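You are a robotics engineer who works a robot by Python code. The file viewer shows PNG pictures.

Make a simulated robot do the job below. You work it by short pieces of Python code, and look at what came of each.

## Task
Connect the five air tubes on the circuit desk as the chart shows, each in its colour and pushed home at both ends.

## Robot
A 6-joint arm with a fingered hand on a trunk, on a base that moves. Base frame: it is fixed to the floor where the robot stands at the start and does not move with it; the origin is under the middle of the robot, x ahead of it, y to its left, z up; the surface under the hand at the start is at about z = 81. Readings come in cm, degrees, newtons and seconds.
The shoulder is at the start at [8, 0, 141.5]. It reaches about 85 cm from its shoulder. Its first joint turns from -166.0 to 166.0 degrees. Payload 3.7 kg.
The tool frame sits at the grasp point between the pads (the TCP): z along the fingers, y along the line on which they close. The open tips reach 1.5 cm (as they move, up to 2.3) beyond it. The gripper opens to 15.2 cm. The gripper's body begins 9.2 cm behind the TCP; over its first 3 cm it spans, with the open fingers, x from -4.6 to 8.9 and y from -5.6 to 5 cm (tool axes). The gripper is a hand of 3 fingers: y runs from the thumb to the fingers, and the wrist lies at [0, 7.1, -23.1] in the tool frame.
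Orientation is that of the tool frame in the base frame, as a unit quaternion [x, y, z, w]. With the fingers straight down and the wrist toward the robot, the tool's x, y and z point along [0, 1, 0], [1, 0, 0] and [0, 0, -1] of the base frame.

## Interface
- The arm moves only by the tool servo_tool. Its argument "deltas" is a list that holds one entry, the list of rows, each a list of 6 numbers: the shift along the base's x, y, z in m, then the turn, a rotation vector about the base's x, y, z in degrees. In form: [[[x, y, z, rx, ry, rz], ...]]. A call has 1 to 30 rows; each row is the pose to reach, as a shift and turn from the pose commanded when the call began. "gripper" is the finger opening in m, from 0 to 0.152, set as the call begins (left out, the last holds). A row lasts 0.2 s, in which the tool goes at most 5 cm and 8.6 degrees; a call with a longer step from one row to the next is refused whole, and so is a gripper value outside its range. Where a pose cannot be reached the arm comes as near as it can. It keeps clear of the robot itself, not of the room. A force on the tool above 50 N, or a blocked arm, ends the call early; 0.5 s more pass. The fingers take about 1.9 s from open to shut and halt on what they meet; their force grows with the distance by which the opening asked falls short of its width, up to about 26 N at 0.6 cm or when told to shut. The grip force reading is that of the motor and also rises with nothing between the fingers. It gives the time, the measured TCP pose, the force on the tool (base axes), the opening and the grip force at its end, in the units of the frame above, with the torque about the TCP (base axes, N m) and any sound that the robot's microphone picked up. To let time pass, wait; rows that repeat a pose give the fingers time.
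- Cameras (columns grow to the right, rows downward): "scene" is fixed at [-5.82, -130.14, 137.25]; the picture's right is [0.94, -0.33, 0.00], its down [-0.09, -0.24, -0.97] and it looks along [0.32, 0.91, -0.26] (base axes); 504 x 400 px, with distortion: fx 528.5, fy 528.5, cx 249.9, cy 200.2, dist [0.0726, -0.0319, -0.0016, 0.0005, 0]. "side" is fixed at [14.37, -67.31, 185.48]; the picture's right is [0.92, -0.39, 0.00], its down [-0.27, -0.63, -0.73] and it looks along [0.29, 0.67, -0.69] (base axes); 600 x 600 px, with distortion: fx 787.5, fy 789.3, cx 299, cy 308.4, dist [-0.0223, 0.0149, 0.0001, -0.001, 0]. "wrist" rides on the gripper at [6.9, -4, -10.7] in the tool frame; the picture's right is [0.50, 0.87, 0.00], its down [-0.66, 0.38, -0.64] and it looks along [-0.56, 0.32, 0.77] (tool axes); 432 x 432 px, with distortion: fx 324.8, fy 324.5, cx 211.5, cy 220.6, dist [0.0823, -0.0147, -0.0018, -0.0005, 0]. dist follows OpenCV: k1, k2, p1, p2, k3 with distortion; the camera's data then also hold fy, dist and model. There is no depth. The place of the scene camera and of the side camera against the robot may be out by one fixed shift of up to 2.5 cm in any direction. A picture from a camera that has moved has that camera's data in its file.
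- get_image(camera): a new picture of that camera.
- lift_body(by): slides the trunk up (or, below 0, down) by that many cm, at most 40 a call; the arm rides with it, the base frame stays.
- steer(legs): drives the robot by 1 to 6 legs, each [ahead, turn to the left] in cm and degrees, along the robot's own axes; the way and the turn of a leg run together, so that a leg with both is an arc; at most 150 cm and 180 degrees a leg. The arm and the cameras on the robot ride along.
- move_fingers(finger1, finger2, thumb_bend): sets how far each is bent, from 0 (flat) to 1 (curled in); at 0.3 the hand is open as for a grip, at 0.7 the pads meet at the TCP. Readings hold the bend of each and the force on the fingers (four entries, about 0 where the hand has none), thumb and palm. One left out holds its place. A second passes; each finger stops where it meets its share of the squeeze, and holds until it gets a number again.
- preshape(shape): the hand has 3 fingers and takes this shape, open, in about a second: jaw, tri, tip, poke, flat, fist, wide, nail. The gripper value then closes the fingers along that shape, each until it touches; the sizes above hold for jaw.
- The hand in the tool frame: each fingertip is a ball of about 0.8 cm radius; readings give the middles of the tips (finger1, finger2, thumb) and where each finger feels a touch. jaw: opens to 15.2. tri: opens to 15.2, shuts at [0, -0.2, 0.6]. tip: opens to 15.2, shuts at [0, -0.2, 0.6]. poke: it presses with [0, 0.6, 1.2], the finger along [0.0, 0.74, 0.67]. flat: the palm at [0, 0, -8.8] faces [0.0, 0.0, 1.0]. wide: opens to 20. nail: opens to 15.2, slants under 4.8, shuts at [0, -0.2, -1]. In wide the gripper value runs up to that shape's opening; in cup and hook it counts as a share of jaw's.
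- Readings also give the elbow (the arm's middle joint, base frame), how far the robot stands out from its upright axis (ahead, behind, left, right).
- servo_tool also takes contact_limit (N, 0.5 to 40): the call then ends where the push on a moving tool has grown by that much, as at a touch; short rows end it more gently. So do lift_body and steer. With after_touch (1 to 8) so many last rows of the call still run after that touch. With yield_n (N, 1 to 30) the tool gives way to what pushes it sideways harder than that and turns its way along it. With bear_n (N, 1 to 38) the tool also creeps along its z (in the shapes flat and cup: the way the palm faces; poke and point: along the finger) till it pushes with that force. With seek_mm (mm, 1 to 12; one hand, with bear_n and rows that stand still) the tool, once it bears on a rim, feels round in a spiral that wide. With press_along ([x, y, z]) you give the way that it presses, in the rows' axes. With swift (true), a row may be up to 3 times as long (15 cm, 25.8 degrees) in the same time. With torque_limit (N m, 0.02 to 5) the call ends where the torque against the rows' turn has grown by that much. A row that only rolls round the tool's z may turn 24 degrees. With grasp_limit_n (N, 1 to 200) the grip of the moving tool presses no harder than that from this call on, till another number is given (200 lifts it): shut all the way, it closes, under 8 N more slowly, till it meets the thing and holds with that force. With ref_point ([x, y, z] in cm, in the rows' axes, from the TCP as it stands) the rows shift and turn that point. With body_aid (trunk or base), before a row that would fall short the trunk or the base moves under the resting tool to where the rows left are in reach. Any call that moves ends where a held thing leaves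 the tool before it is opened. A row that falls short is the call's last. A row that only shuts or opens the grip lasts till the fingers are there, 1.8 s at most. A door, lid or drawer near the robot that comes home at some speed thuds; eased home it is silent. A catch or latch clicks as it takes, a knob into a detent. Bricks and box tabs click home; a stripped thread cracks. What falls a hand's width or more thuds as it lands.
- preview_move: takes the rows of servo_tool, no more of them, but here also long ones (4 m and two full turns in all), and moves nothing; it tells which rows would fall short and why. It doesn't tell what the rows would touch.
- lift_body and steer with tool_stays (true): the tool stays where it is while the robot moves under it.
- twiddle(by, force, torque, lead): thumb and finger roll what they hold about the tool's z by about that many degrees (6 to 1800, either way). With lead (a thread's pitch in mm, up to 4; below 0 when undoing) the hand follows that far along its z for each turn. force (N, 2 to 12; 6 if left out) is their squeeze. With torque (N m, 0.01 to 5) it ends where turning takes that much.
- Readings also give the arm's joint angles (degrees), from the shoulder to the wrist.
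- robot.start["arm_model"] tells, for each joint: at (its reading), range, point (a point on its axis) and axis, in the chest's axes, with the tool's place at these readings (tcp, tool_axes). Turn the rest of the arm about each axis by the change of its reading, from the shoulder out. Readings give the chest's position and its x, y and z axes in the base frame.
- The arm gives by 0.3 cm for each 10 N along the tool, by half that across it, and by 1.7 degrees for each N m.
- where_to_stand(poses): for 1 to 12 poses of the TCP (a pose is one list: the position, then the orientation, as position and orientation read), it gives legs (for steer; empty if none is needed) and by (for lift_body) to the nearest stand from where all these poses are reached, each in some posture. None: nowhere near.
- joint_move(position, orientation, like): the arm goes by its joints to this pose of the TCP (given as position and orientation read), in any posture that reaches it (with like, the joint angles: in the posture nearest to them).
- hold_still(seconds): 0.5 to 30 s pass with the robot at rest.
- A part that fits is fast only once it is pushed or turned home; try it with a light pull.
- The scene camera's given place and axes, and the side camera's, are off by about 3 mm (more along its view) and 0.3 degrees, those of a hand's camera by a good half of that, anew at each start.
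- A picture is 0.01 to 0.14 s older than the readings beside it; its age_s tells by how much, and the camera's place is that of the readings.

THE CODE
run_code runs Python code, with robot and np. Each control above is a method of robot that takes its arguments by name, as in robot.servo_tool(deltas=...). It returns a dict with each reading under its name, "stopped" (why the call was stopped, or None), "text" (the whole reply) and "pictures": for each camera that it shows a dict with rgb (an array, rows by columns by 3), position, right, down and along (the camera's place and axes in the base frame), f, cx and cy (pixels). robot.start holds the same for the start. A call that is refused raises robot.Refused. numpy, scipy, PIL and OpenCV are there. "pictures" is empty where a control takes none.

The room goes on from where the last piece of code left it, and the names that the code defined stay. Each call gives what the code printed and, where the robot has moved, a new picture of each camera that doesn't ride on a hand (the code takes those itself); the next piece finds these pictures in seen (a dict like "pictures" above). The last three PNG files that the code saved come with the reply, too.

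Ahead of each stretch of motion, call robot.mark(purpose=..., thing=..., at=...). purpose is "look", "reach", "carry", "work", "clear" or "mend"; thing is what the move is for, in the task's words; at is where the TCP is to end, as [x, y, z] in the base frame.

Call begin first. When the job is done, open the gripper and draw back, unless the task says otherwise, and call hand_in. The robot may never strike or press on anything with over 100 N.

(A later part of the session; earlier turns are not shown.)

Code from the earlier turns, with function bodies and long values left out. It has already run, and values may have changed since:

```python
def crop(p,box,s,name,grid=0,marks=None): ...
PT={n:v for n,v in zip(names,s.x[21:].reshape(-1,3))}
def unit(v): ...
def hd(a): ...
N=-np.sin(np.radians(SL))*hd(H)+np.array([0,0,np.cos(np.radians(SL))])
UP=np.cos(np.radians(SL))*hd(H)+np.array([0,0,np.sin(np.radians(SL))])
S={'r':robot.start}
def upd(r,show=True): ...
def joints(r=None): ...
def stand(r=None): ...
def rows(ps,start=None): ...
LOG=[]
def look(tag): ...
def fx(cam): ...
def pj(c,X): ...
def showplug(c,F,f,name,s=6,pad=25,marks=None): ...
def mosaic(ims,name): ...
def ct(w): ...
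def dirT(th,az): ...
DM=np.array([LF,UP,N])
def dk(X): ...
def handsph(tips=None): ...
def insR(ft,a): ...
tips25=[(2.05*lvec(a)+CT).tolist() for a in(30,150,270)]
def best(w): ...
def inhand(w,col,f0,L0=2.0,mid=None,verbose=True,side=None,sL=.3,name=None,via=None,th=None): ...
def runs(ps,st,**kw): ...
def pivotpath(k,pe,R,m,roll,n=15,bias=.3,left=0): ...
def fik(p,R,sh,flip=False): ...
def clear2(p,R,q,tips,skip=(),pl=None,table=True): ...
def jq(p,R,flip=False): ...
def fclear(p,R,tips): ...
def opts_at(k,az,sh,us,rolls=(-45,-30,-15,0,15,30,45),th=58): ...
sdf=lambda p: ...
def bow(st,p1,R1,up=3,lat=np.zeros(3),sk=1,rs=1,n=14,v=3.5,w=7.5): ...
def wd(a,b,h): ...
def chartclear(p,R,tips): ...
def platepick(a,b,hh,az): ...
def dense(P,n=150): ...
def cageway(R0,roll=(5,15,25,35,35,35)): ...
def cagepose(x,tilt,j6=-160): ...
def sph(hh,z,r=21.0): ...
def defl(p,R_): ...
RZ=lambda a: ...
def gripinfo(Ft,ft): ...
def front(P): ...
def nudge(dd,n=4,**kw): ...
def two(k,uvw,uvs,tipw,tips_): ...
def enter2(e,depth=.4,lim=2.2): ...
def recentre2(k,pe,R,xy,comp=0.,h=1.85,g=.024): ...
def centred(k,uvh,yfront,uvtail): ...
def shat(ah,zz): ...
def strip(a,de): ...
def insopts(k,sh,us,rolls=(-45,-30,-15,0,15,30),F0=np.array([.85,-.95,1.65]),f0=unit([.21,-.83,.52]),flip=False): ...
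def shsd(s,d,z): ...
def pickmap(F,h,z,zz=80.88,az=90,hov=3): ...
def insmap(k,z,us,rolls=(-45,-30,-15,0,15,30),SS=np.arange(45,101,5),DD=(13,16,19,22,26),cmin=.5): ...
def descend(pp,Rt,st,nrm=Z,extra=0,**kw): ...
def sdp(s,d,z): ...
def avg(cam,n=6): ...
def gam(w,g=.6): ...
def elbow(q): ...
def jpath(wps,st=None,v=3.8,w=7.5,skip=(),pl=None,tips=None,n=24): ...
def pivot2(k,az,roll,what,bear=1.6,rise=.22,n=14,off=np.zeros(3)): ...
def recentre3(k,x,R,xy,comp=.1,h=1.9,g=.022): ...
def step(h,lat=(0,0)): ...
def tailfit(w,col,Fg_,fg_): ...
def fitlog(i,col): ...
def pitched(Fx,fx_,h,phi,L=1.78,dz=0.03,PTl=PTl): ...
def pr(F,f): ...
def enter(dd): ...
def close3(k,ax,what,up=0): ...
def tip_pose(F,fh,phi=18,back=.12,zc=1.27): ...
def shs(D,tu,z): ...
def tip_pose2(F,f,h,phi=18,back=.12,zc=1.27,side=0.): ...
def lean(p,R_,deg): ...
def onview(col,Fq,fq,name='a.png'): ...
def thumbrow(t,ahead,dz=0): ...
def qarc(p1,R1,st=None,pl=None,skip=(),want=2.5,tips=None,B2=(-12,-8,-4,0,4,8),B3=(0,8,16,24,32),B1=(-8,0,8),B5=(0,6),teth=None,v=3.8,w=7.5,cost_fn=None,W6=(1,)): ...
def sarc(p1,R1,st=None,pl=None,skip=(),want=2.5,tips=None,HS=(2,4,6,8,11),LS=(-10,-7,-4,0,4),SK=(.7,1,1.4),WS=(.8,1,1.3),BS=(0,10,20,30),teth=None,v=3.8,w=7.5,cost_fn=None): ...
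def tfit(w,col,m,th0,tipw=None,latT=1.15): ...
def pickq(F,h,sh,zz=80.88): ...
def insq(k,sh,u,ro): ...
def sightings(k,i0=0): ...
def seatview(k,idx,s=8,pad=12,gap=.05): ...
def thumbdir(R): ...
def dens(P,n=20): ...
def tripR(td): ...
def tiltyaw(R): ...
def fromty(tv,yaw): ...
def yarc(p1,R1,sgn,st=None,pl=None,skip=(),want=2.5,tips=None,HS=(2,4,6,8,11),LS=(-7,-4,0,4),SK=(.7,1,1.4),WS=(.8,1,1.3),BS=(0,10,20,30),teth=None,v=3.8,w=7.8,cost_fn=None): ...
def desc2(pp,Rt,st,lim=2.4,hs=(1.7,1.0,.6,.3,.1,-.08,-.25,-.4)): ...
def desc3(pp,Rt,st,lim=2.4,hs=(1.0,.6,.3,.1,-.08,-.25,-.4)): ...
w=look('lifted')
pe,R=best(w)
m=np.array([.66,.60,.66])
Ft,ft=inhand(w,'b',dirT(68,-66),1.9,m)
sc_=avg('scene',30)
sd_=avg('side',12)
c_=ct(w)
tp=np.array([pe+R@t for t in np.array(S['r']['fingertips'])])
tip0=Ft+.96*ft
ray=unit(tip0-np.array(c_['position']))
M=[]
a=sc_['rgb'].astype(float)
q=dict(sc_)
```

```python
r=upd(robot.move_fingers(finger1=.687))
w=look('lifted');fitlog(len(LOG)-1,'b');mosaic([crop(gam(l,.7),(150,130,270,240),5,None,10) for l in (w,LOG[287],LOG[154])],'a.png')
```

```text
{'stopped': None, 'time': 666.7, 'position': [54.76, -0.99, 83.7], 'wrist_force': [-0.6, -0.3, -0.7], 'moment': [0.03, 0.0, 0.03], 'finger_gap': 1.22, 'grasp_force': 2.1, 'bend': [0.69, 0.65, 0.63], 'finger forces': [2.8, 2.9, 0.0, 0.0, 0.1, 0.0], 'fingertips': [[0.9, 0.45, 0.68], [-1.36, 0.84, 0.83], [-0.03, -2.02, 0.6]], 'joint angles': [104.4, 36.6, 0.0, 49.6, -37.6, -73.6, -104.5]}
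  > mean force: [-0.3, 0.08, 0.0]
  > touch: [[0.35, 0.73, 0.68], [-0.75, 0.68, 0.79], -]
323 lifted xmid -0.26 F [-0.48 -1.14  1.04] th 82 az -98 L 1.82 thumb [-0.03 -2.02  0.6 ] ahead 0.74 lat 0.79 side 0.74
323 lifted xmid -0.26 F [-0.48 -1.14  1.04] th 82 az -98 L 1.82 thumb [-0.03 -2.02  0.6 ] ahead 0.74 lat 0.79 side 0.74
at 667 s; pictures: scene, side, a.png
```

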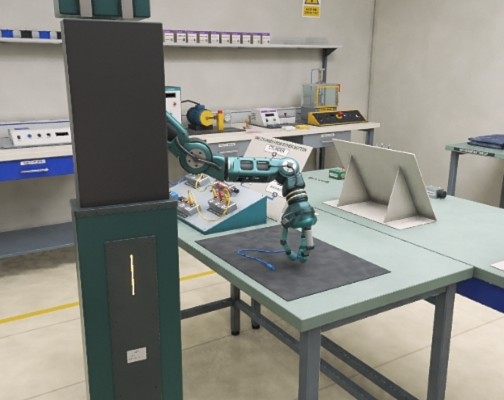

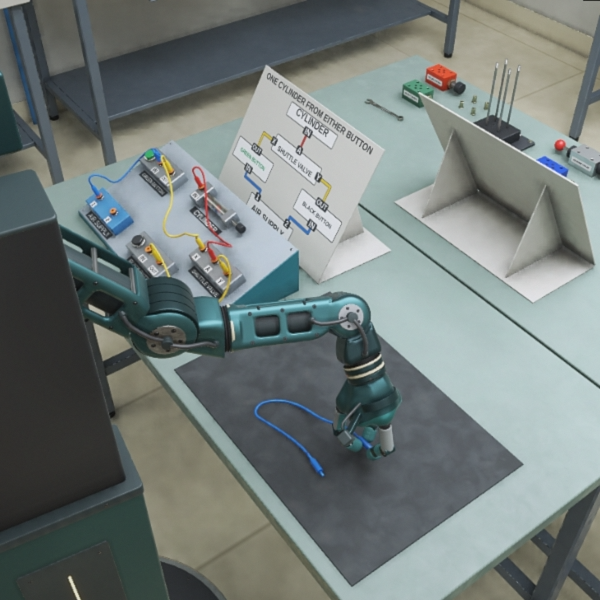

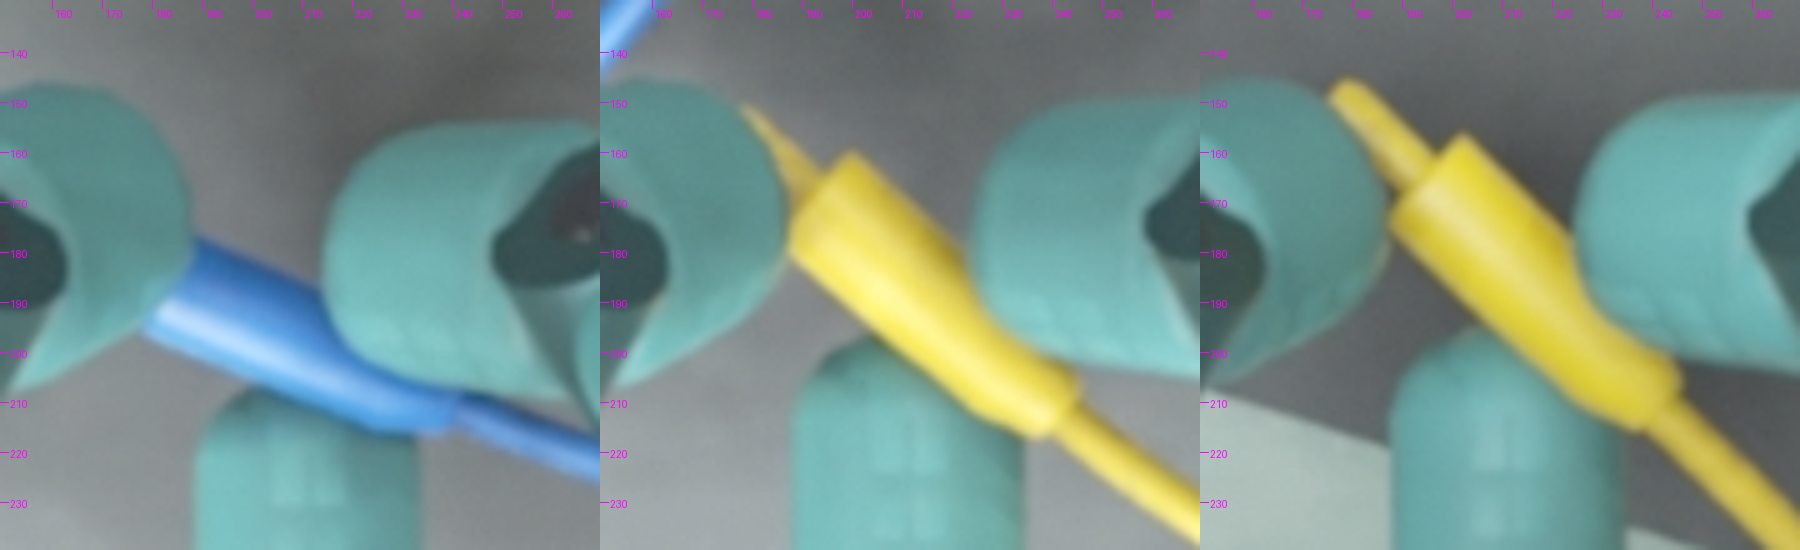

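```python
r=upd(robot.move_fingers(finger1=.6875,finger2=.710))
w=look('lifted');fitlog(len(LOG)-1,'b');mosaic([crop(gam(l,.7),(150,130,270,240),5,None,10) for l in (w,LOG[287],LOG[154])],'a.png')
```

```text
{'stopped': None, 'time': 667.6, 'position': [54.75, -0.99, 83.69], 'wrist_force': [0.6, 0.6, -0.5], 'moment': [0.0, 0.01, 0.0], 'finger_gap': 1.69, 'grasp_force': 5.2, 'bend': [0.65, 0.7, 0.63], 'finger forces': [5.3, 5.3, 0.0, 0.1, 0.0, 0.1], 'fingertips': [[1.37, 0.84, 0.75], [-0.77, 0.43, 0.51], [-0.03, -2.02, 0.6]], 'joint angles': [104.4, 36.6, 0.0, 49.6, -37.6, -73.6, -104.5]}
  > mean force: [-0.03, -0.14, -0.01]
  > touch: [[0.93, 0.65, 0.76], [-0.04, 0.64, 0.69], -]
324 lifted xmid 0.27 F [ 0.7  -1.15  1.36] th 67 az -79 L 1.97 thumb [-0.03 -2.02  0.6 ] ahead 0.37 lat 1.31 side -0.69
324 lifted xmid 0.27 F [ 0.7  -1.15  1.36] th 67 az -79 L 1.97 thumb [-0.03 -2.02  0.6 ] ahead 0.37 lat 1.31 side -0.69
at 668 s; pictures: scene, side, a.png
```

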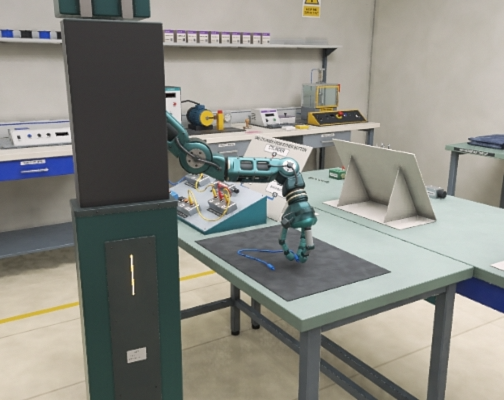

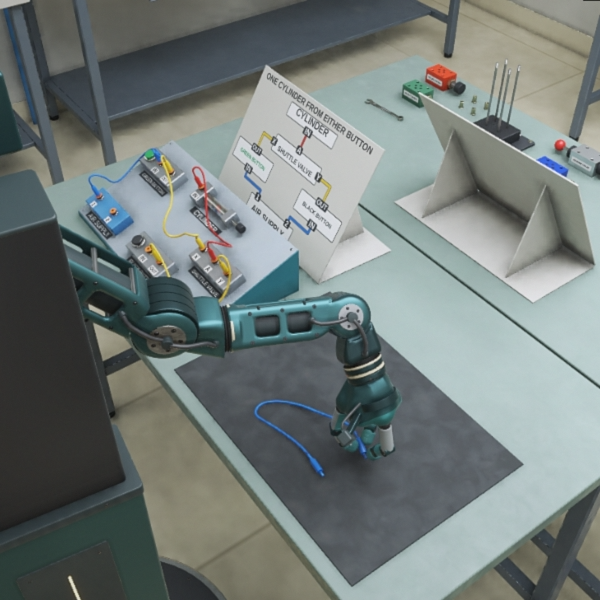

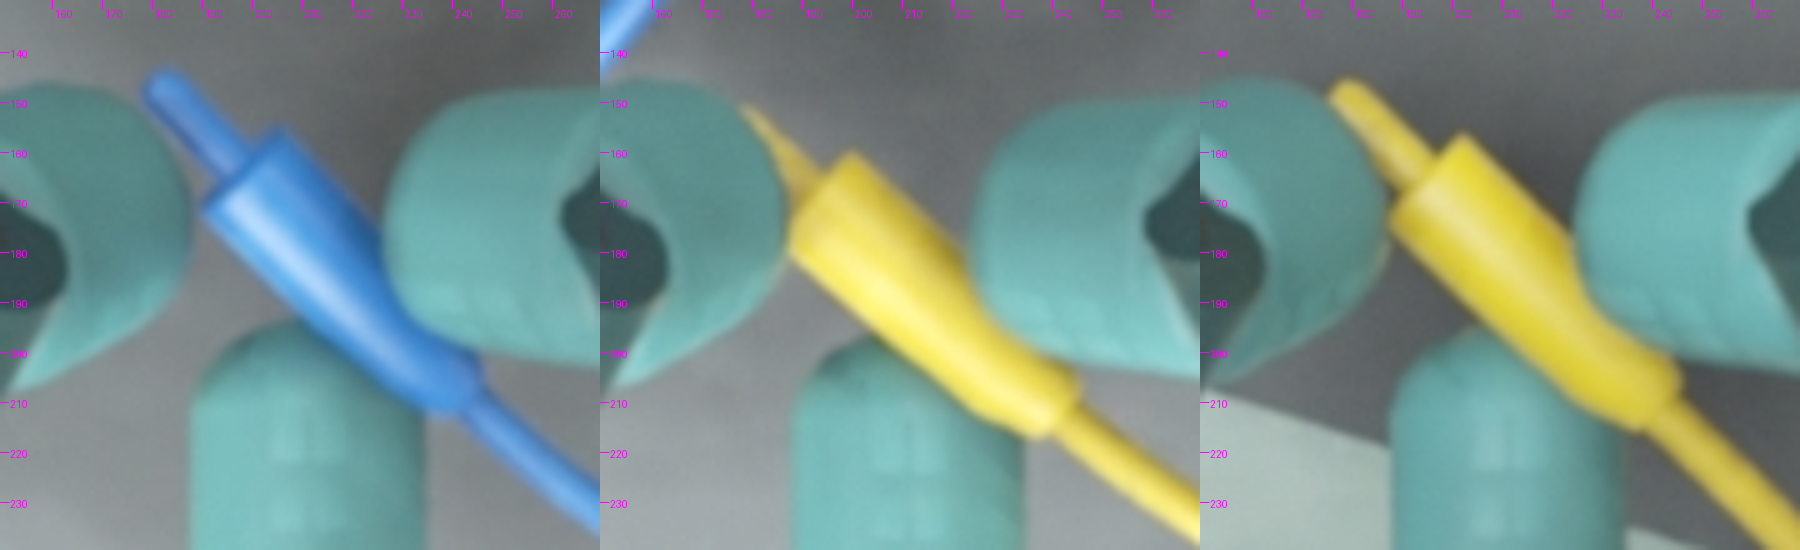

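```python
r=upd(robot.move_fingers(thumb_bend=.68))
w=look('swung');fitlog(len(LOG)-1,'b');mosaic([crop(gam(l,.7),(150,130,270,240),5,None,10) for l in (w,LOG[156],LOG[290])],'a.png')
```

```text
{'stopped': None, 'time': 668.9, 'position': [54.76, -0.99, 83.69], 'wrist_force': [-0.6, -0.7, -0.8], 'moment': [0.01, -0.01, -0.04], 'finger_gap': 1.3, 'grasp_force': 5.0, 'bend': [0.65, 0.7, 0.65], 'finger forces': [5.1, 5.2, 0.0, 0.0, 0.0, 0.0], 'fingertips': [[1.37, 0.84, 0.75], [-0.77, 0.43, 0.51], [-0.01, -1.62, 0.49]], 'joint angles': [104.4, 36.6, 0.0, 49.6, -37.6, -73.6, -104.5]}
  > mean force: [0.04, 0.12, -0.05]
  > touch: [[0.84, 0.74, 0.75], [-0.12, 0.72, 0.7], -]
325 swung xmid 0.27 F [ 0.76 -1.09  1.42] th 66 az -77 L 1.95 thumb [-0.01 -1.62  0.49] ahead -0.06 lat 1.31 side -0.67
325 swung xmid 0.27 F [ 0.76 -1.09  1.42] th 66 az -77 L 1.95 thumb [-0.01 -1.62  0.49] ahead -0.06 lat 1.31 side -0.67
at 669 s; pictures: scene, side, a.png
```

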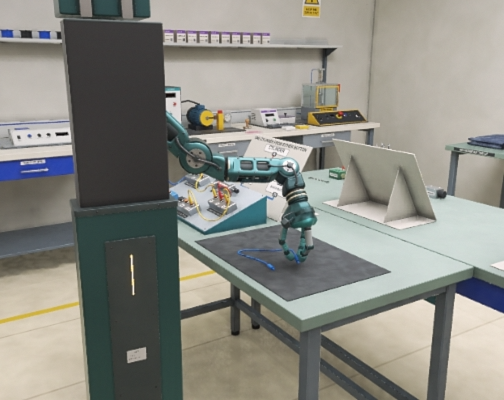

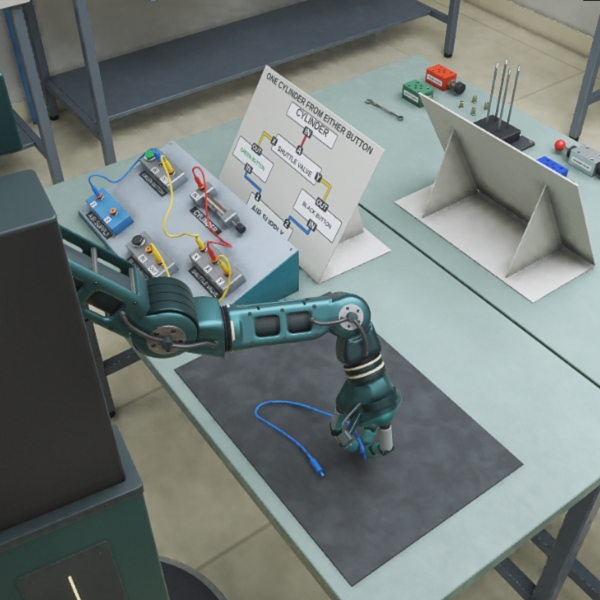

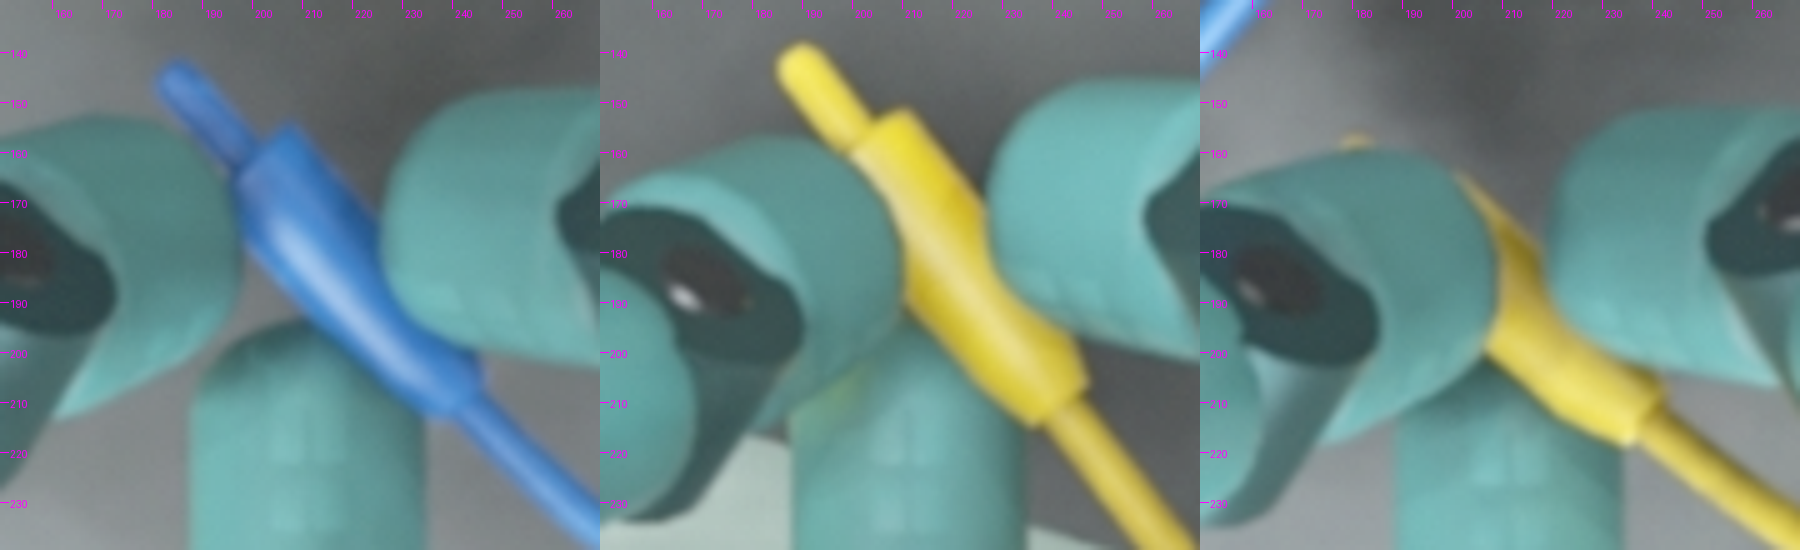

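```python
r=upd(robot.move_fingers(finger1=.690,finger2=.711))
w=look('swung');fitlog(len(LOG)-1,'b');mosaic([crop(gam(l,.7),(150,130,270,240),5,None,10) for l in (w,LOG[156],LOG[290])],'a.png')
```

```text
{'stopped': None, 'time': 669.8, 'position': [54.76, -0.98, 83.69], 'wrist_force': [0.0, -1.2, -0.1], 'moment': [-0.05, -0.01, 0.01], 'finger_gap': 0.93, 'grasp_force': 7.9, 'bend': [0.64, 0.71, 0.7], 'finger forces': [7.2, 7.1, 0.1, 0.0, 2.0, 0.1], 'fingertips': [[1.43, 0.87, 1.0], [-0.52, 0.23, 0.53], [-0.01, -1.11, 0.65]], 'joint angles': [104.4, 36.6, 0.0, 49.6, -37.6, -73.6, -104.5]}
  > mean force: [-0.16, 0.14, -0.38]
  > touch: [[0.94, 0.71, 1.0], [-0.01, 0.43, 0.7], [0.05, -0.66, 0.96]]
326 swung xmid 0.42 F [ 0.63 -1.03  1.73] th 59 az -82 L 1.86 thumb [-0.01 -1.11  0.65] ahead -0.55 lat 1.13 side -0.68
326 swung xmid 0.42 F [ 0.63 -1.03  1.73] th 59 az -82 L 1.86 thumb [-0.01 -1.11  0.65] ahead -0.55 lat 1.13 side -0.68
at 670 s; pictures: scene, side, a.png
```

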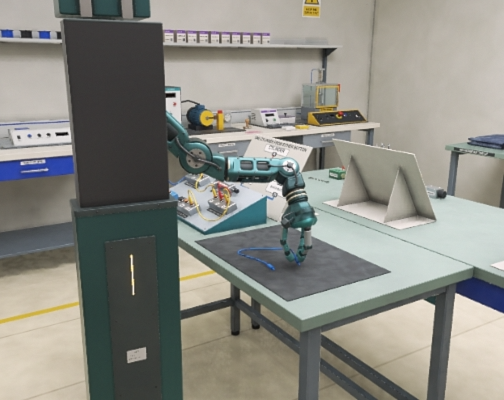

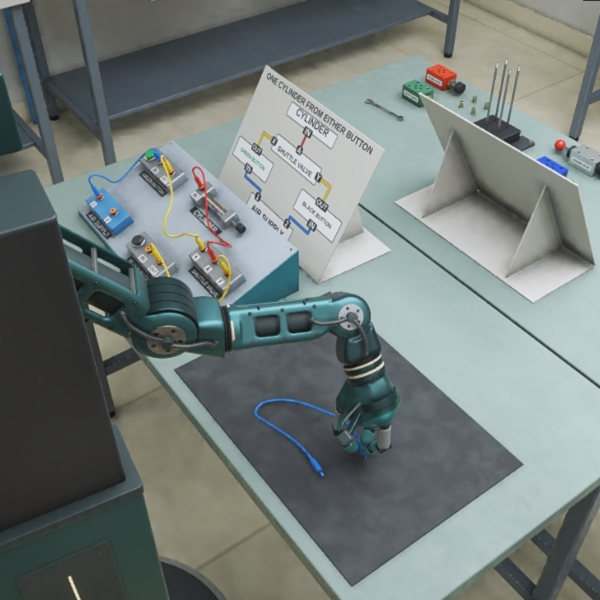

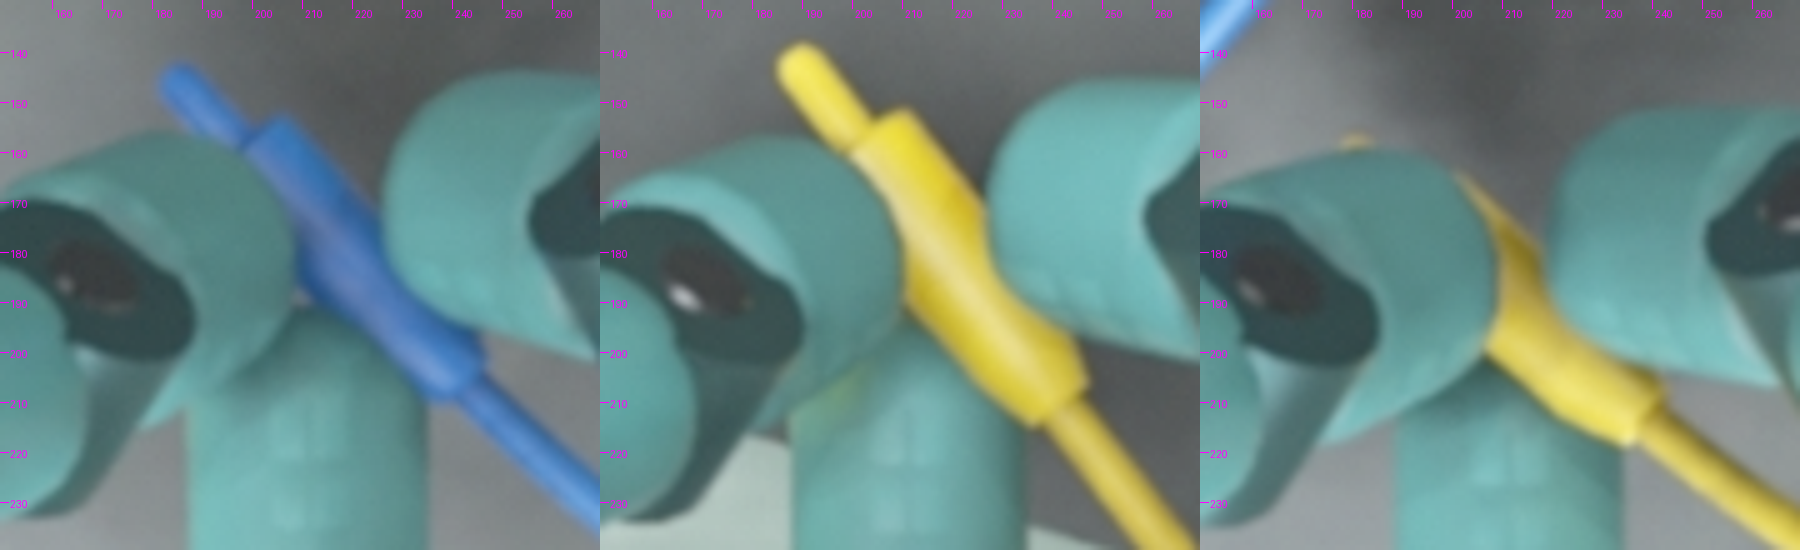

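```python
w=look('swung');pe,R=best(w);m=np.array([.44,.57,.8])
Ft,ft=tfit(w,'b',m,58,latT=1.12);gripinfo(Ft,ft)
sc_=avg('scene',30);c_=ct(w);tp=np.array([pe+R@t for t in np.array(S['r']['fingertips'])])
tip0=Ft+.96*ft;ray=unit(tip0-np.array(c_['position']));M=[]
for s_ in (-.4,0,.4):
    t_=tip0+s_*ray;f_=unit(t_-m);print(s_,t_,'th %.0f az %.0f len %.2f'%(np.degrees(np.arccos(f_[2])),np.degrees(np.arctan2(f_[1],f_[0])),np.linalg.norm(t_-m)),pj(sc_,pe+R@t_));M.append(pe+R@t_)
a=sc_['rgb'].astype(float);q=dict(sc_);q['rgb']=np.dstack([np.clip((a[...,2]-a[...,1])*4+40,0,255)]*3).astype(np.uint8)
mosaic([crop(q,(286,245,308,269),26,None,1,marks=pj(sc_,np.vstack([M,tp]))),showplug(gam(c_,.7),Ft,ft,None,6,20)],'a.png')
```

```text
F [ 0.63 -1.03  1.72] tip [ 0.74 -1.85  2.21] th 59.6 az -82.3 L 1.86 [[183.22 143.63]]
ahead of sleeve front -1.90 lateral 1.08
ahead of sleeve front -1.82 lateral 1.02
ahead of sleeve front -0.55 lateral 1.13
-0.4 [ 0.92 -1.91  1.85] th 67 az -79 len 2.74 [[298.4  263.26]]
0 [ 0.74 -1.85  2.21] th 60 az -83 len 2.82 [[298.72 264.23]]
0.4 [ 0.57 -1.79  2.57] th 53 az -87 len 2.95 [[299.04 265.2 ]]
at 670 s; pictures: a.png
```

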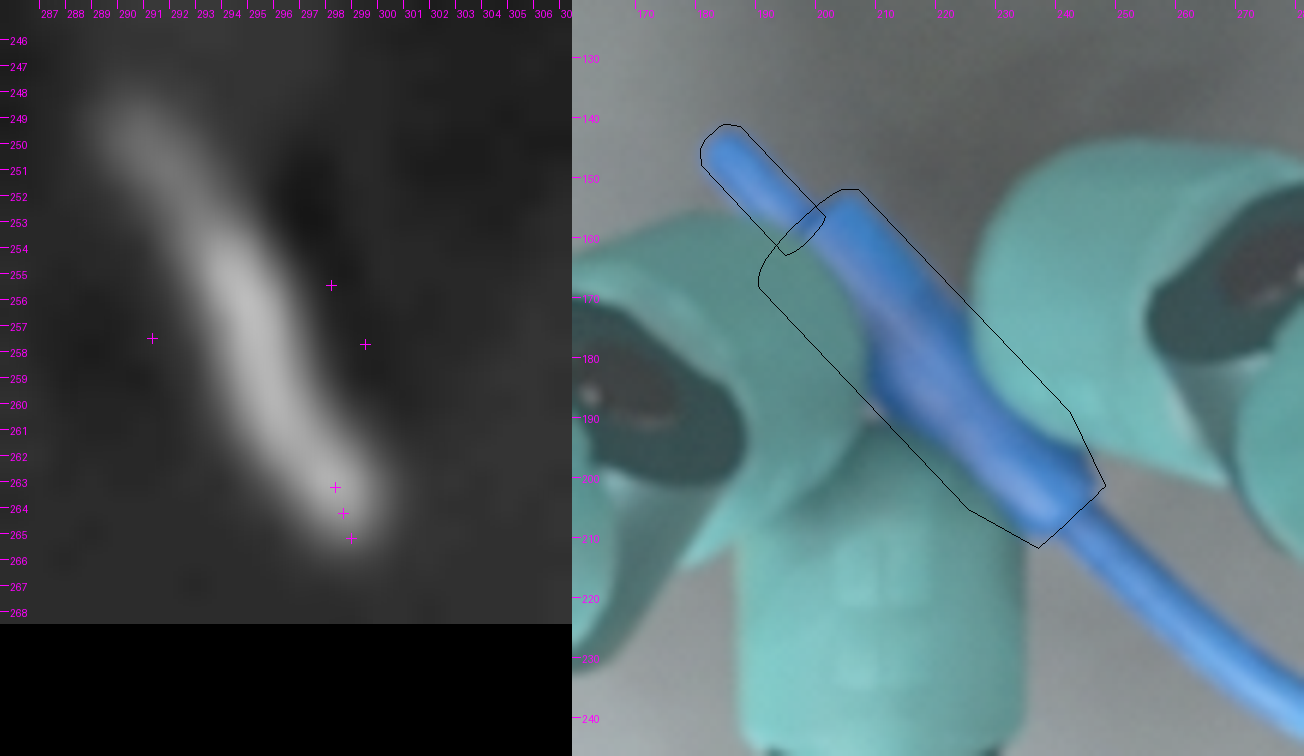

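```python
k='Bin';sh17=shat(17,stand()[3]);tips=S['r']['fingertips'];m=np.array([.44,.57,.8])
TB=dens([(0,0,0),(0,0,2.9),(-.3,0,4.3),(-1.3,-.2,4.6),(-3,-.5,3),(-5,-.7,0),(-7,-.8,-2.5)],4)@DM+PT['Bout'];TBr=np.where(np.arange(len(TB))<5,.5,.22)
Cn,Rr=handsph(tips)
def cB(p,R_,Cn=Cn,Rr=Rr): return round(float((np.linalg.norm((p+Cn@R_.T)[:,None]-TB[None],axis=2)-Rr[:,None]-TBr[None]).min()),1)
for u in (135,150,165):
  for ro in (-45,-30):
    Ri=insR(ft,u);p=PT[k]+.62*N-Ri@Ft;pp_=pivotpath(k,p,Ri,m,ro,n=6)
    seq=[(p+1.6*N,Ri),(p,Ri)]+pp_+[(pp_[-1][0]-1.2*N,pp_[-1][1]),(pp_[-1][0]+5*N,pp_[-1][1])]
    Q=np.array([fik(a,b,sh17)[0] for a,b in seq]);cl=[clear2(a,b,joints(),tips,[k,'Bout']) for a,b in seq]
    print(u,ro,'thumb',round(thumbdir(seq[-1][1])),'j3',Q[:,2].min().round(),'j5',Q[:,4].min().round(),Q[-2,4].round(),'j6',Q[[0,-1],5].round(),'Bout',[cB(a,b) for a,b in seq],cB(*seq[-2],*handsph(tips25)),[(round(float(c_),1),n_) for c_,n_ in (cl[1],cl[4],cl[-2])])
```

```text
135 -45 thumb 98 j3 81.0 j5 -98.0 -84.0 j6 [100. 111.] Bout [2.8, 2.7, 2.8, 2.9, 3.1, 3.1, 3.1, 3.0, 2.7, 4.3] 2.7 [(0.6, 'box2'), (0.9, 'bbtn'), (0.2, 'bbtn')]
135 -30 thumb 113 j3 81.0 j5 -105.0 -95.0 j6 [100. 100.] Bout [2.8, 2.7, 2.8, 2.8, 3.0, 2.8, 2.6, 2.4, 2.0, 4.5] 1.8 [(0.6, 'box2'), (1.1, 'bbtn'), (0.5, 'box2')]
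150 -45 thumb 113 j3 88.0 j5 -105.0 -95.0 j6 [ 87. 100.] Bout [2.6, 2.5, 2.5, 2.6, 2.8, 2.7, 2.6, 2.4, 2.1, 4.5] 1.8 [(0.8, 'box2'), (1.4, 'bbtn'), (0.5, 'box2')]
150 -30 thumb 128 j3 88.0 j5 -115.0 -104.0 j6 [87. 89.] Bout [2.6, 2.5, 2.5, 2.6, 2.6, 2.4, 2.1, 1.9, 1.5, 4.4] 0.8 [(0.8, 'box2'), (1.4, 'box2'), (0.5, 'box2')]
165 -45 thumb 128 j3 95.0 j5 -115.0 -104.0 j6 [73. 89.] Bout [2.4, 2.1, 2.2, 2.3, 2.4, 2.3, 2.1, 1.9, 1.5, 4.4] 0.8 [(0.8, 'box2'), (1.4, 'box2'), (0.5, 'box2')]
165 -30 thumb 143 j3 95.0 j5 -124.0 -113.0 j6 [73. 77.] Bout [2.4, 2.1, 2.1, 2.2, 2.2, 1.9, 1.6, 1.5, 1.0, 4.2] -0.1 [(0.8, 'box2'), (1.4, 'box2'), (0.5, 'box2')]
at 670 s; pictures: none, as the robot has not moved
```

```python
u=140;Ri=insR(ft,u);ph=PT[k]+1.3*N-Ri@(Ft+.96*ft);G=ph-4.2*UP+2.0*N;H0=hd(stand()[2]);G0=G-17*H0
print(G,G0,sdf(G0),jq(G0,Ri).round())
print('drive',[(round(float(c_[0]),1),c_[1],cB(G0+t*H0,Ri)) for t in (0,4,8,11,14,17) for c_ in [clear2(G0+t*H0,Ri,jq(G0,Ri),tips,['Bout'],(Ft,ft))]])
print('tip',[dk(G0+t*H0+Ri@(Ft+.96*ft))[0].round(1).tolist() for t in (0,8,12,17)])
ps,st=yarc(G0,Ri,-1,pl=(Ft,ft),HS=(3,5,7),LS=(-4,0),SK=(.7,1),WS=(.85,1,1.2),BS=(0,10,20,30,40))
print([int(np.degrees(np.arccos(-R_[2,2]))) for p,R_ in ps]);print(np.array([p for p,R_ in ps[::3]]).round())
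print(robot.preview_move(deltas=[rows(ps[:30],st)])['text'][:200])
```

```text
[28.3  55.77 90.71] [29.6  38.82 90.71] (np.float64(71.74133837810093), np.float64(-3.3369299467823237)) [  13.    4.   93.  -36. -100.  101.]
drive [(6.2, 'table', 8.8), (6.1, 'table', 6.3), (5.5, 'box2', 4.1), (4.8, 'box2', 3.2), (4.5, 'box2', 3.7), (4.2, 'box2', 5.4)]
tip [[1.1, -14.5, 4.1], [9.0, -13.4, 3.7], [13.0, -12.8, 3.5], [17.9, -12.1, 3.2]]
36 candidates; yaw -129
bow 3 0 1 1 20 len 48 cost 49 j5 [-82.0, -87.0, -92.0, -96.0, -99.0, -101.0, -103.0, -105.0, -105.0, -105.0, -105.0, -104.0, -104.0, -103.0, -101.0, -100.0]
[(2.0, 'table'), (3.0, 'table'), (3.9, 'table'), (4.7, 'table'), (5.4, 'table'), (6.0, 'table'), (6.6, 'table'), (7.0, 'table'), (7.0, 'table'), (7.1, 'table'), (7.2, 'table'), (7.5, 'table'), (7.2, 'table'), (6.9, 'table'), (6.5, 'table'), (6.2, 'table')]
rows 22 worst 0.01 maxstep 13.0 min [  13.   -9.   50.  -46. -105. -104.] max [104.  37. 115. -31. -74. 101.] end [  13.    4.   93.  -36. -100.  101.]
[[-42, -4, -5], [-39, -4, -4], [-36, -5, -2], [-32, -5, -1], [-29, -6, 1], [-25, -7, 2], [-20, -8, 3], [-16, -10, 5], [-10, -11, 5], [-5, -13, 6], [0, -15, 6]]
[1, 5, 11, 16, 21, 26, 31, 36, 41, 45, 49, 53, 56, 59, 62, 64, 66, 68, 70, 72, 74, 75]
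[[54. -0. 84.]
 [52.  4. 86.]
 [49.  9. 88.]
 [45. 14. 89.]
 [42. 20. 90.]
 [38. 26. 91.]
 [33. 33. 91.]
 [30. 39. 91.]]
every row is in reach
fingertips at the last pose, as now bent (base frame): [[31.4, 39.6, 91.4], [30.1, 38.1, 90.9], [30.2, 38.7, 89.5]]
at 670 s; pictures: scene, side
```

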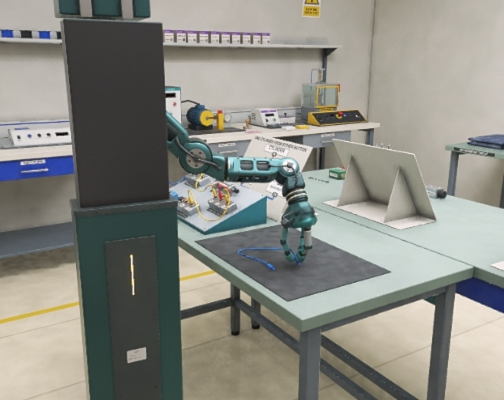

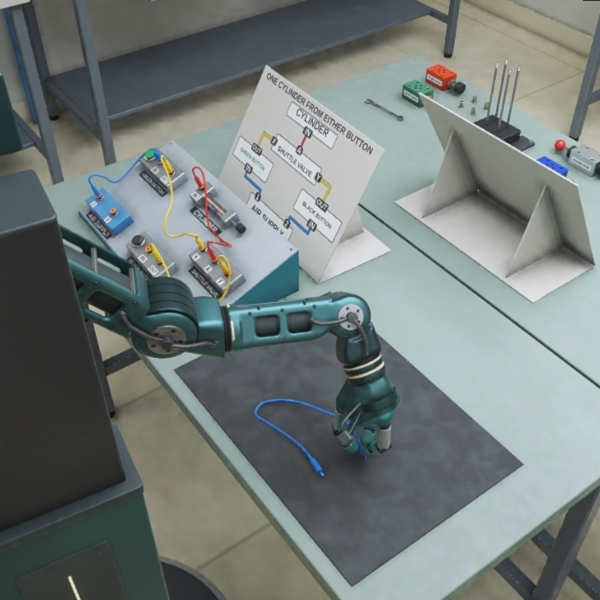

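```python
ps,st=yarc(G0,Ri,-1,pl=(Ft,ft),HS=(9,),LS=(0,),SK=(.7,),WS=(.85,1,1.2),BS=(10,20,30,40,50))
print([int(np.degrees(np.arccos(-R_[2,2]))) for p,R_ in ps])
pv=robot.preview_move(deltas=[rows(ps[:30],st)])['text'];print(pv[:100]);assert pv.startswith('every row')
robot.mark(purpose='carry',thing='last blue tube, first plug, to BLACK BUTTON IN',at=ph.tolist())
r=runs(ps,st)
w=look('carried');mosaic([crop(w,(0,0,432,432),2,None,20),crop(fx('side'),(120,250,400,500),3,None,20)],'a.png')
```

```text
3 candidates; yaw -129
bow 9 0 0.7 1 30 len 52 cost 53 j5 [-86.0, -92.0, -96.0, -99.0, -100.0, -102.0, -102.0, -102.0, -101.0, -101.0, -101.0, -101.0, -101.0, -101.0, -101.0, -100.0]
[(5.3, 'table'), (7.8, 'table'), (9.6, 'table'), (10.9, 'table'), (11.8, 'table'), (12.3, 'table'), (11.3, 'table'), (10.4, 'table'), (9.8, 'table'), (9.5, 'table'), (9.4, 'table'), (9.3, 'table'), (8.8, 'table'), (8.0, 'table'), (7.1, 'table'), (6.2, 'table')]
rows 22 worst 0.01 maxstep 14.0 min [  13.  -13.   50.  -49. -102. -104.] max [104.  37. 123. -34. -74. 101.] end [  13.    4.   93.  -36. -100.  101.]
[[-42, -3, -5], [-40, -3, -1], [-36, -3, 2], [-33, -3, 5], [-30, -4, 6], [-26, -5, 8], [-22, -6, 8], [-17, -8, 9], [-12, -10, 8], [-6, -12, 8], [0, -15, 7]]
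[2, 6, 12, 18, 24, 30, 35, 41, 46, 51, 56, 60, 64, 67, 69, 71, 72, 72, 72, 73, 74, 75]
every row is in reach
fingertips at the last pose, as now bent (base frame): [[31.4, 39.6, 91.4], [3
{'stopped': None, 'time': 674.8, 'position': [29.61, 38.84, 91.06], 'wrist_force': [0.3, 0.0, -0.3], 'moment': [0.02, 0.02, 0.0], 'finger_gap': 0.73, 'grasp_force': 5.6, 'bend': [0.66, 0.69, 0.68], 'finger forces': [5.6, 5.3, 0.0, 0.0, 0.0, 0.0], 'fingertips': [[1.21, 0.65, 0.83], [-0.86, 0.45, 0.66], [0.01, -1.17, 0.59]], 'joint angles': [13.6, 4.1, 0.0, 93.2, -36.2, -100.0, 100.2]}
  > touch: [[0.55, 0.66, 1.08], [-0.38, 0.56, 1.02], -]
  > joints allow a turn about the tool's z of: [70.0, -20.0]
at 675 s; pictures: scene, side, a.png
```

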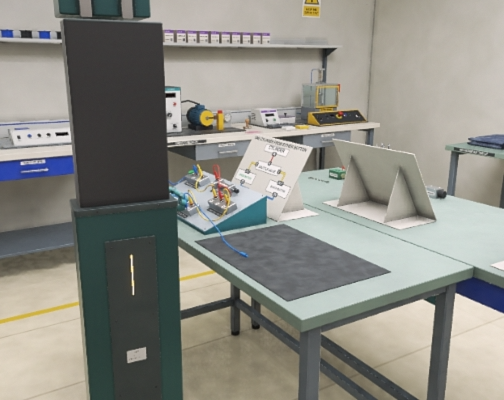

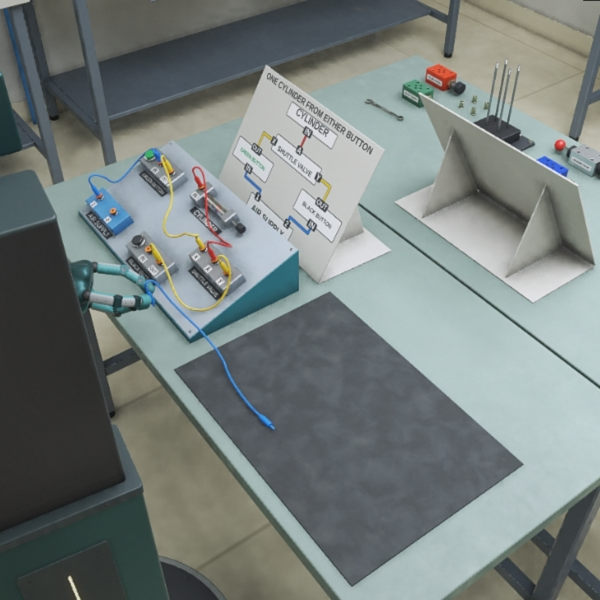

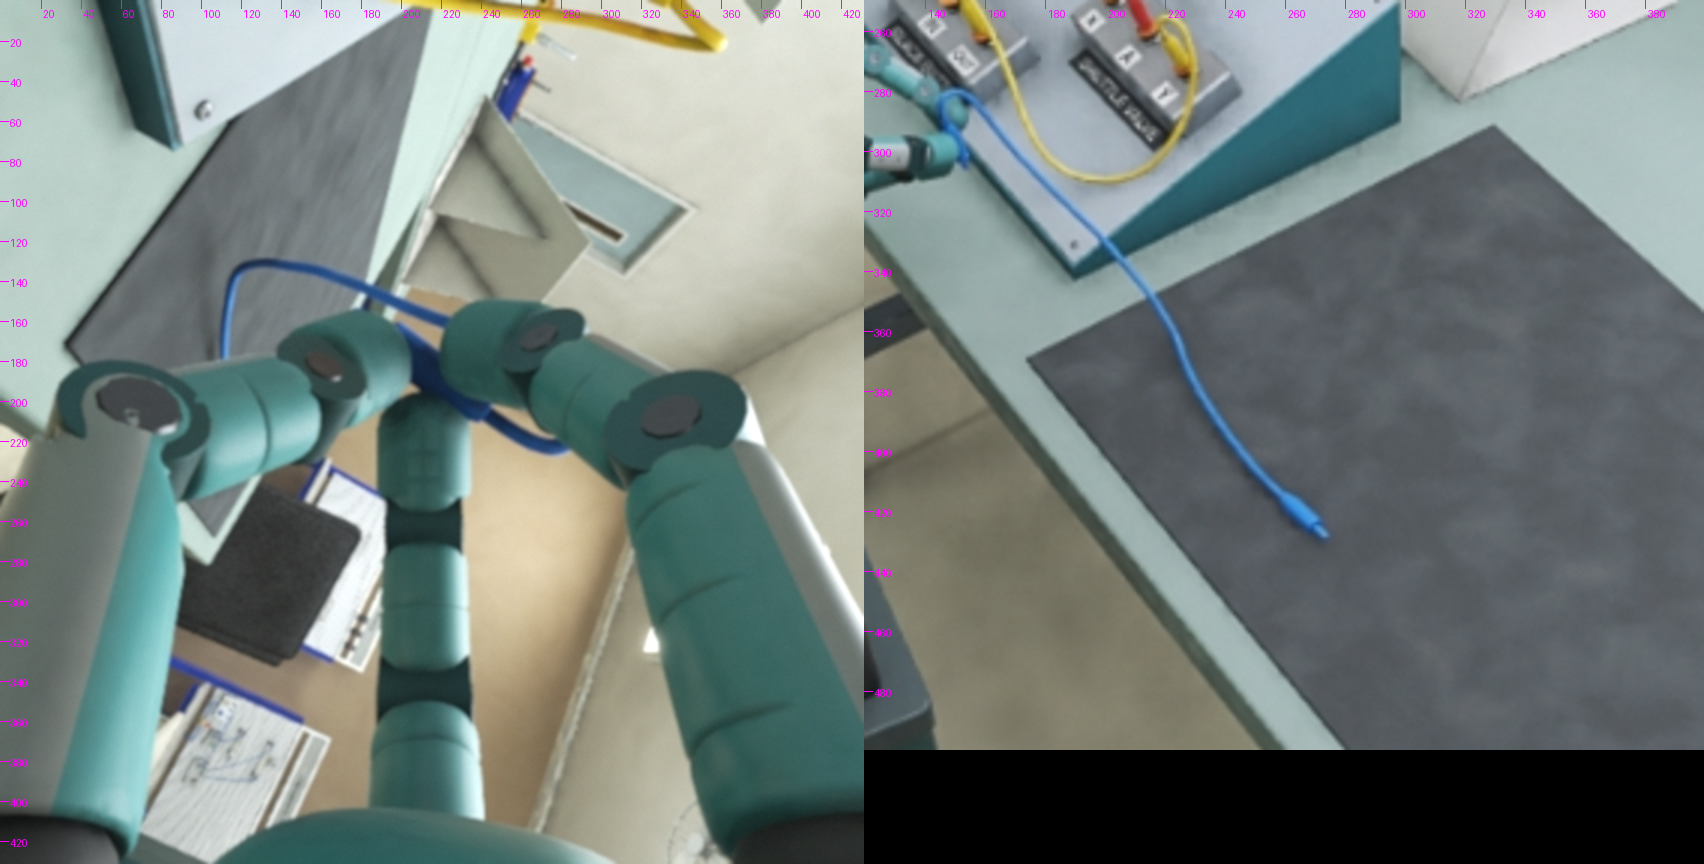

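```python
pe,R=best(w);sd_=avg('side',20);sc_=avg('scene',24);print(S['r']['text'][:520])
m=np.array([.1,.6,1.0])
F2,f2=inhand(w,'b',dirT(58,-90),1.9,m);gripinfo(F2,f2)
M=np.array([pe+R@(F2+.96*f2),pe+R@F2,pe+R@(F2-2.8*f2)]);tp=np.array([pe+R@t for t in np.array(S['r']['fingertips'])])
ims=[showplug(gam(ct(w),.55),F2,f2,None,6,25)]
for c,hw,s in((sd_,16,18),(sc_,11,26)):
    u_=pj(c,M[1])[0].astype(int);ims.append(crop(c,(u_[0]-hw,u_[1]-hw-4,u_[0]+hw,u_[1]+hw-4),s,None,5,marks=pj(c,np.vstack([M,tp]))))
mosaic(ims,'a.png')
```

```text
time: 674.8
position: [29.61, 38.84, 91.06]
orientation: [0.676, 0.41, 0.366, 0.492]
wrist_force: [0.3, 0.0, -0.3]
moment: [0.02, 0.02, 0.0]
finger_gap: 0.73
grasp_force: 5.6
shape: fingers
bend: [0.66, 0.69, 0.68]
finger forces: [5.6, 5.3, 0.0, 0.0, 0.0, 0.0]
fingertips: [[1.21, 0.65, 0.83], [-0.86, 0.45, 0.66], [0.01, -1.17, 0.59]]
touch: [[0.55, 0.66, 1.08], [-0.38, 0.56, 1.02], -]
joint angles: [13.6, 4.1, 0.0, 93.2, -36.2, -100.0, 100.2]
elbow: [6.2, 19.91, 103.53]
joints allow a turn about the tool's z of: [7
F [-0.15 -0.9   2.13] tip [-0.28 -1.57  2.62] theta 54.5 az -100.8 L 1.89 off [-0.04 -0.01 -0.03]
ahead of sleeve front -2.20 lateral 1.04
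ahead of sleeve front -1.82 lateral 1.08
ahead of sleeve front -0.70 lateral 1.40
at 675 s; pictures: a.png
```

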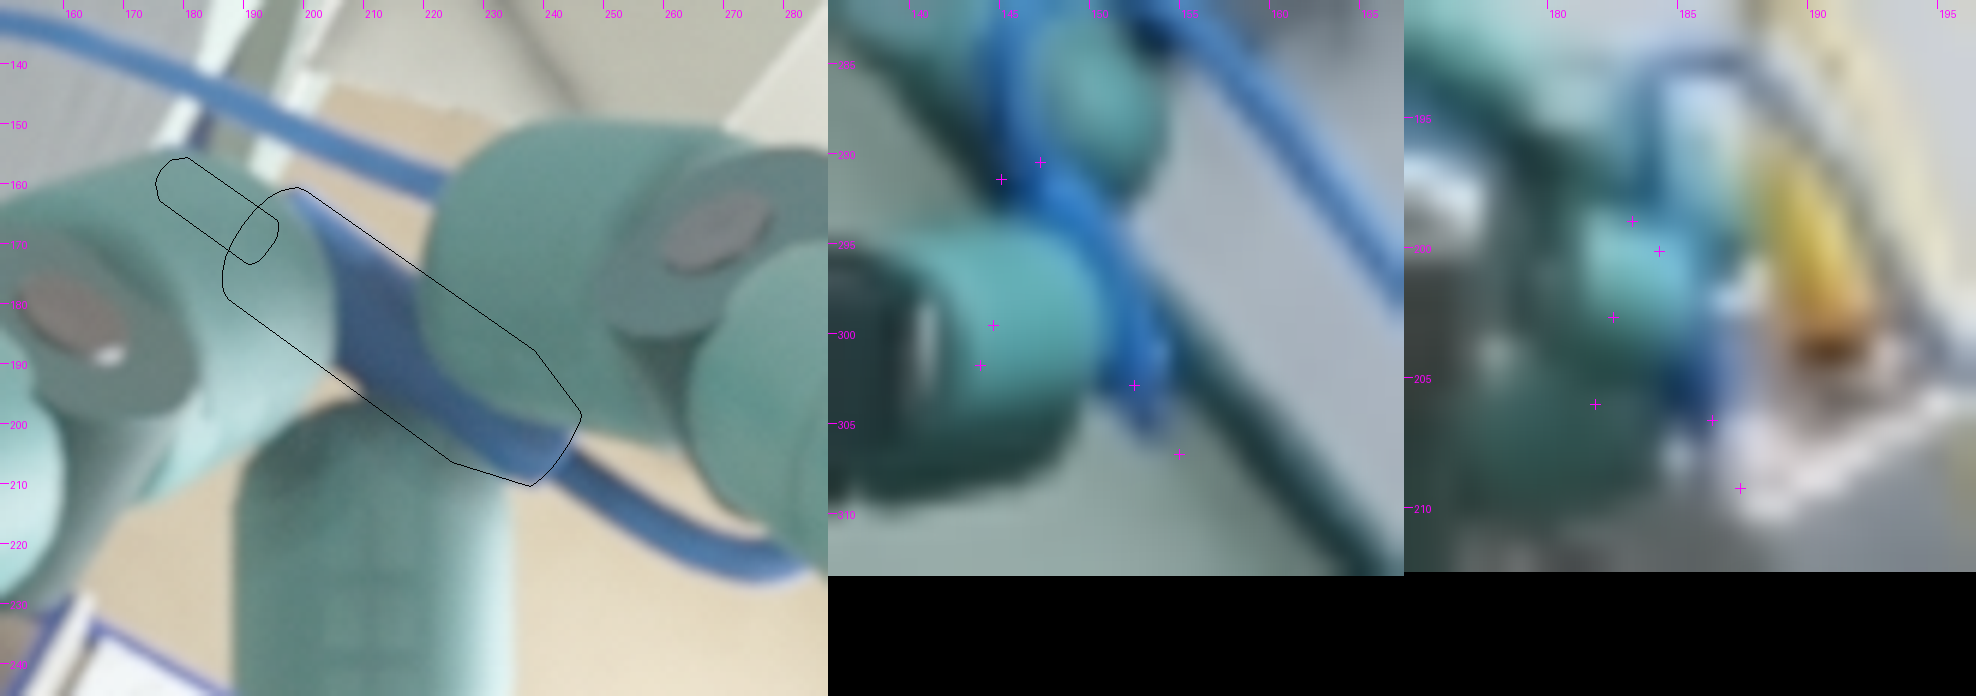

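```python
def strip(idx): return [crop(gam(LOG[i],.6),(170,135,265,230),3,None,10) for i in idx]
for i in list(range(177,187))+list(range(198,210))+list(range(222,230)): print(i,LOG[i]['tag'],np.array(LOG[i]['tips']).round(2).tolist())
mosaic(strip([178,179,180,181,183,184]),'a.png');mosaic(strip([199,203,209,226,295,len(LOG)-1]),'b.png')
```

```text
177 lifted [[1.28, 0.69, 0.78], [-0.84, 0.46, 0.65], [-0.02, -2.02, 0.65]]
178 swung [[1.3, 0.7, 0.64], [-0.93, 0.49, 0.81], [0.04, -1.23, 0.74]]
179 edge [[1.3, 0.7, 0.64], [-0.83, 0.41, 0.58], [0.04, -1.23, 0.74]]
180 strip end [[1.3, 0.7, 0.64], [-0.83, 0.41, 0.58], [0.04, -1.23, 0.74]]
181 at S1 [[1.3, 0.7, 0.64], [-0.83, 0.41, 0.58], [0.04, -1.23, 0.74]]
182 at S1 [[1.3, 0.7, 0.64], [-0.83, 0.41, 0.58], [0.04, -1.23, 0.74]]
183 at S1 [[1.09, 0.66, 0.75], [-0.88, 0.54, 0.67], [-0.01, -1.06, 0.66]]
184 deeper [[0.97, 0.45, 0.5], [-1.16, 0.55, 0.82], [-0.01, -1.06, 0.66]]
185 tripod S1 [[1.53, 0.88, 0.8], [-0.63, 0.33, 0.59], [-0.01, -1.06, 0.66]]
186 tripod S1 [[1.53, 0.88, 0.8], [-0.47, 0.29, 0.54], [-0.01, -1.06, 0.66]]
198 swung [[1.27, 0.8, 0.84], [-0.9, 0.42, 0.55], [0.07, -1.47, 0.53]]
199 high [[1.1, 0.55, 0.69], [-0.93, 0.5, 0.76], [-0.02, -1.26, 0.58]]
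200 high2 [[1.1, 0.55, 0.69], [-0.93, 0.5, 0.76], [-0.02, -1.26, 0.58]]
201 rolled [[0.97, 0.64, 0.69], [-1.06, 0.62, 0.69], [-0.02, -1.26, 0.58]]
202 laid [[0.97, 0.64, 0.69], [-1.06, 0.62, 0.69], [-0.02, -1.26, 0.58]]
203 at S1 [[0.97, 0.64, 0.69], [-1.06, 0.62, 0.69], [-0.02, -1.26, 0.58]]
204 at S1 [[0.97, 0.64, 0.69], [-1.06, 0.62, 0.69], [-0.02, -1.26, 0.58]]
205 at S1 [[0.97, 0.64, 0.69], [-1.05, 0.59, 0.82], [-0.02, -1.26, 0.58]]
206 at S1 [[0.97, 0.64, 0.69], [-1.1, 0.65, 0.82], [-0.02, -1.26, 0.58]]
207 at S1 [[0.97, 0.64, 0.69], [-1.1, 0.65, 0.82], [-0.02, -1.26, 0.58]]
208 at S1 [[0.97, 0.64, 0.69], [-1.1, 0.65, 0.82], [-0.02, -1.26, 0.58]]
209 at S1 [[0.97, 0.64, 0.69], [-1.1, 0.65, 0.82], [-0.02, -1.26, 0.58]]
222 swung [[1.19, 0.69, 0.61], [-0.84, 0.48, 0.74], [0.06, -1.42, 0.4]]
223 before carry Gin [[1.19, 0.69, 0.61], [-0.84, 0.48, 0.74], [0.06, -1.42, 0.4]]
224 at Gin [[0.98, 0.6, 0.43], [-1.14, 0.58, 0.76], [0.06, -1.42, 0.4]]
225 swung [[0.98, 0.6, 0.43], [-1.14, 0.58, 0.76], [0.06, -1.42, 0.4]]
226 at Gin [[0.98, 0.6, 0.43], [-1.14, 0.58, 0.76], [0.06, -1.42, 0.4]]
227 at Gin [[0.98, 0.6, 0.43], [-1.14, 0.58, 0.76], [0.06, -1.42, 0.4]]
228 at Gin [[0.98, 0.6, 0.43], [-1.14, 0.58, 0.76], [0.06, -1.42, 0.4]]
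229 at Gin [[0.98, 0.6, 0.43], [-1.13, 0.69, 0.76], [0.06, -1.42, 0.4]]
at 675 s; pictures: a.png, b.png
```

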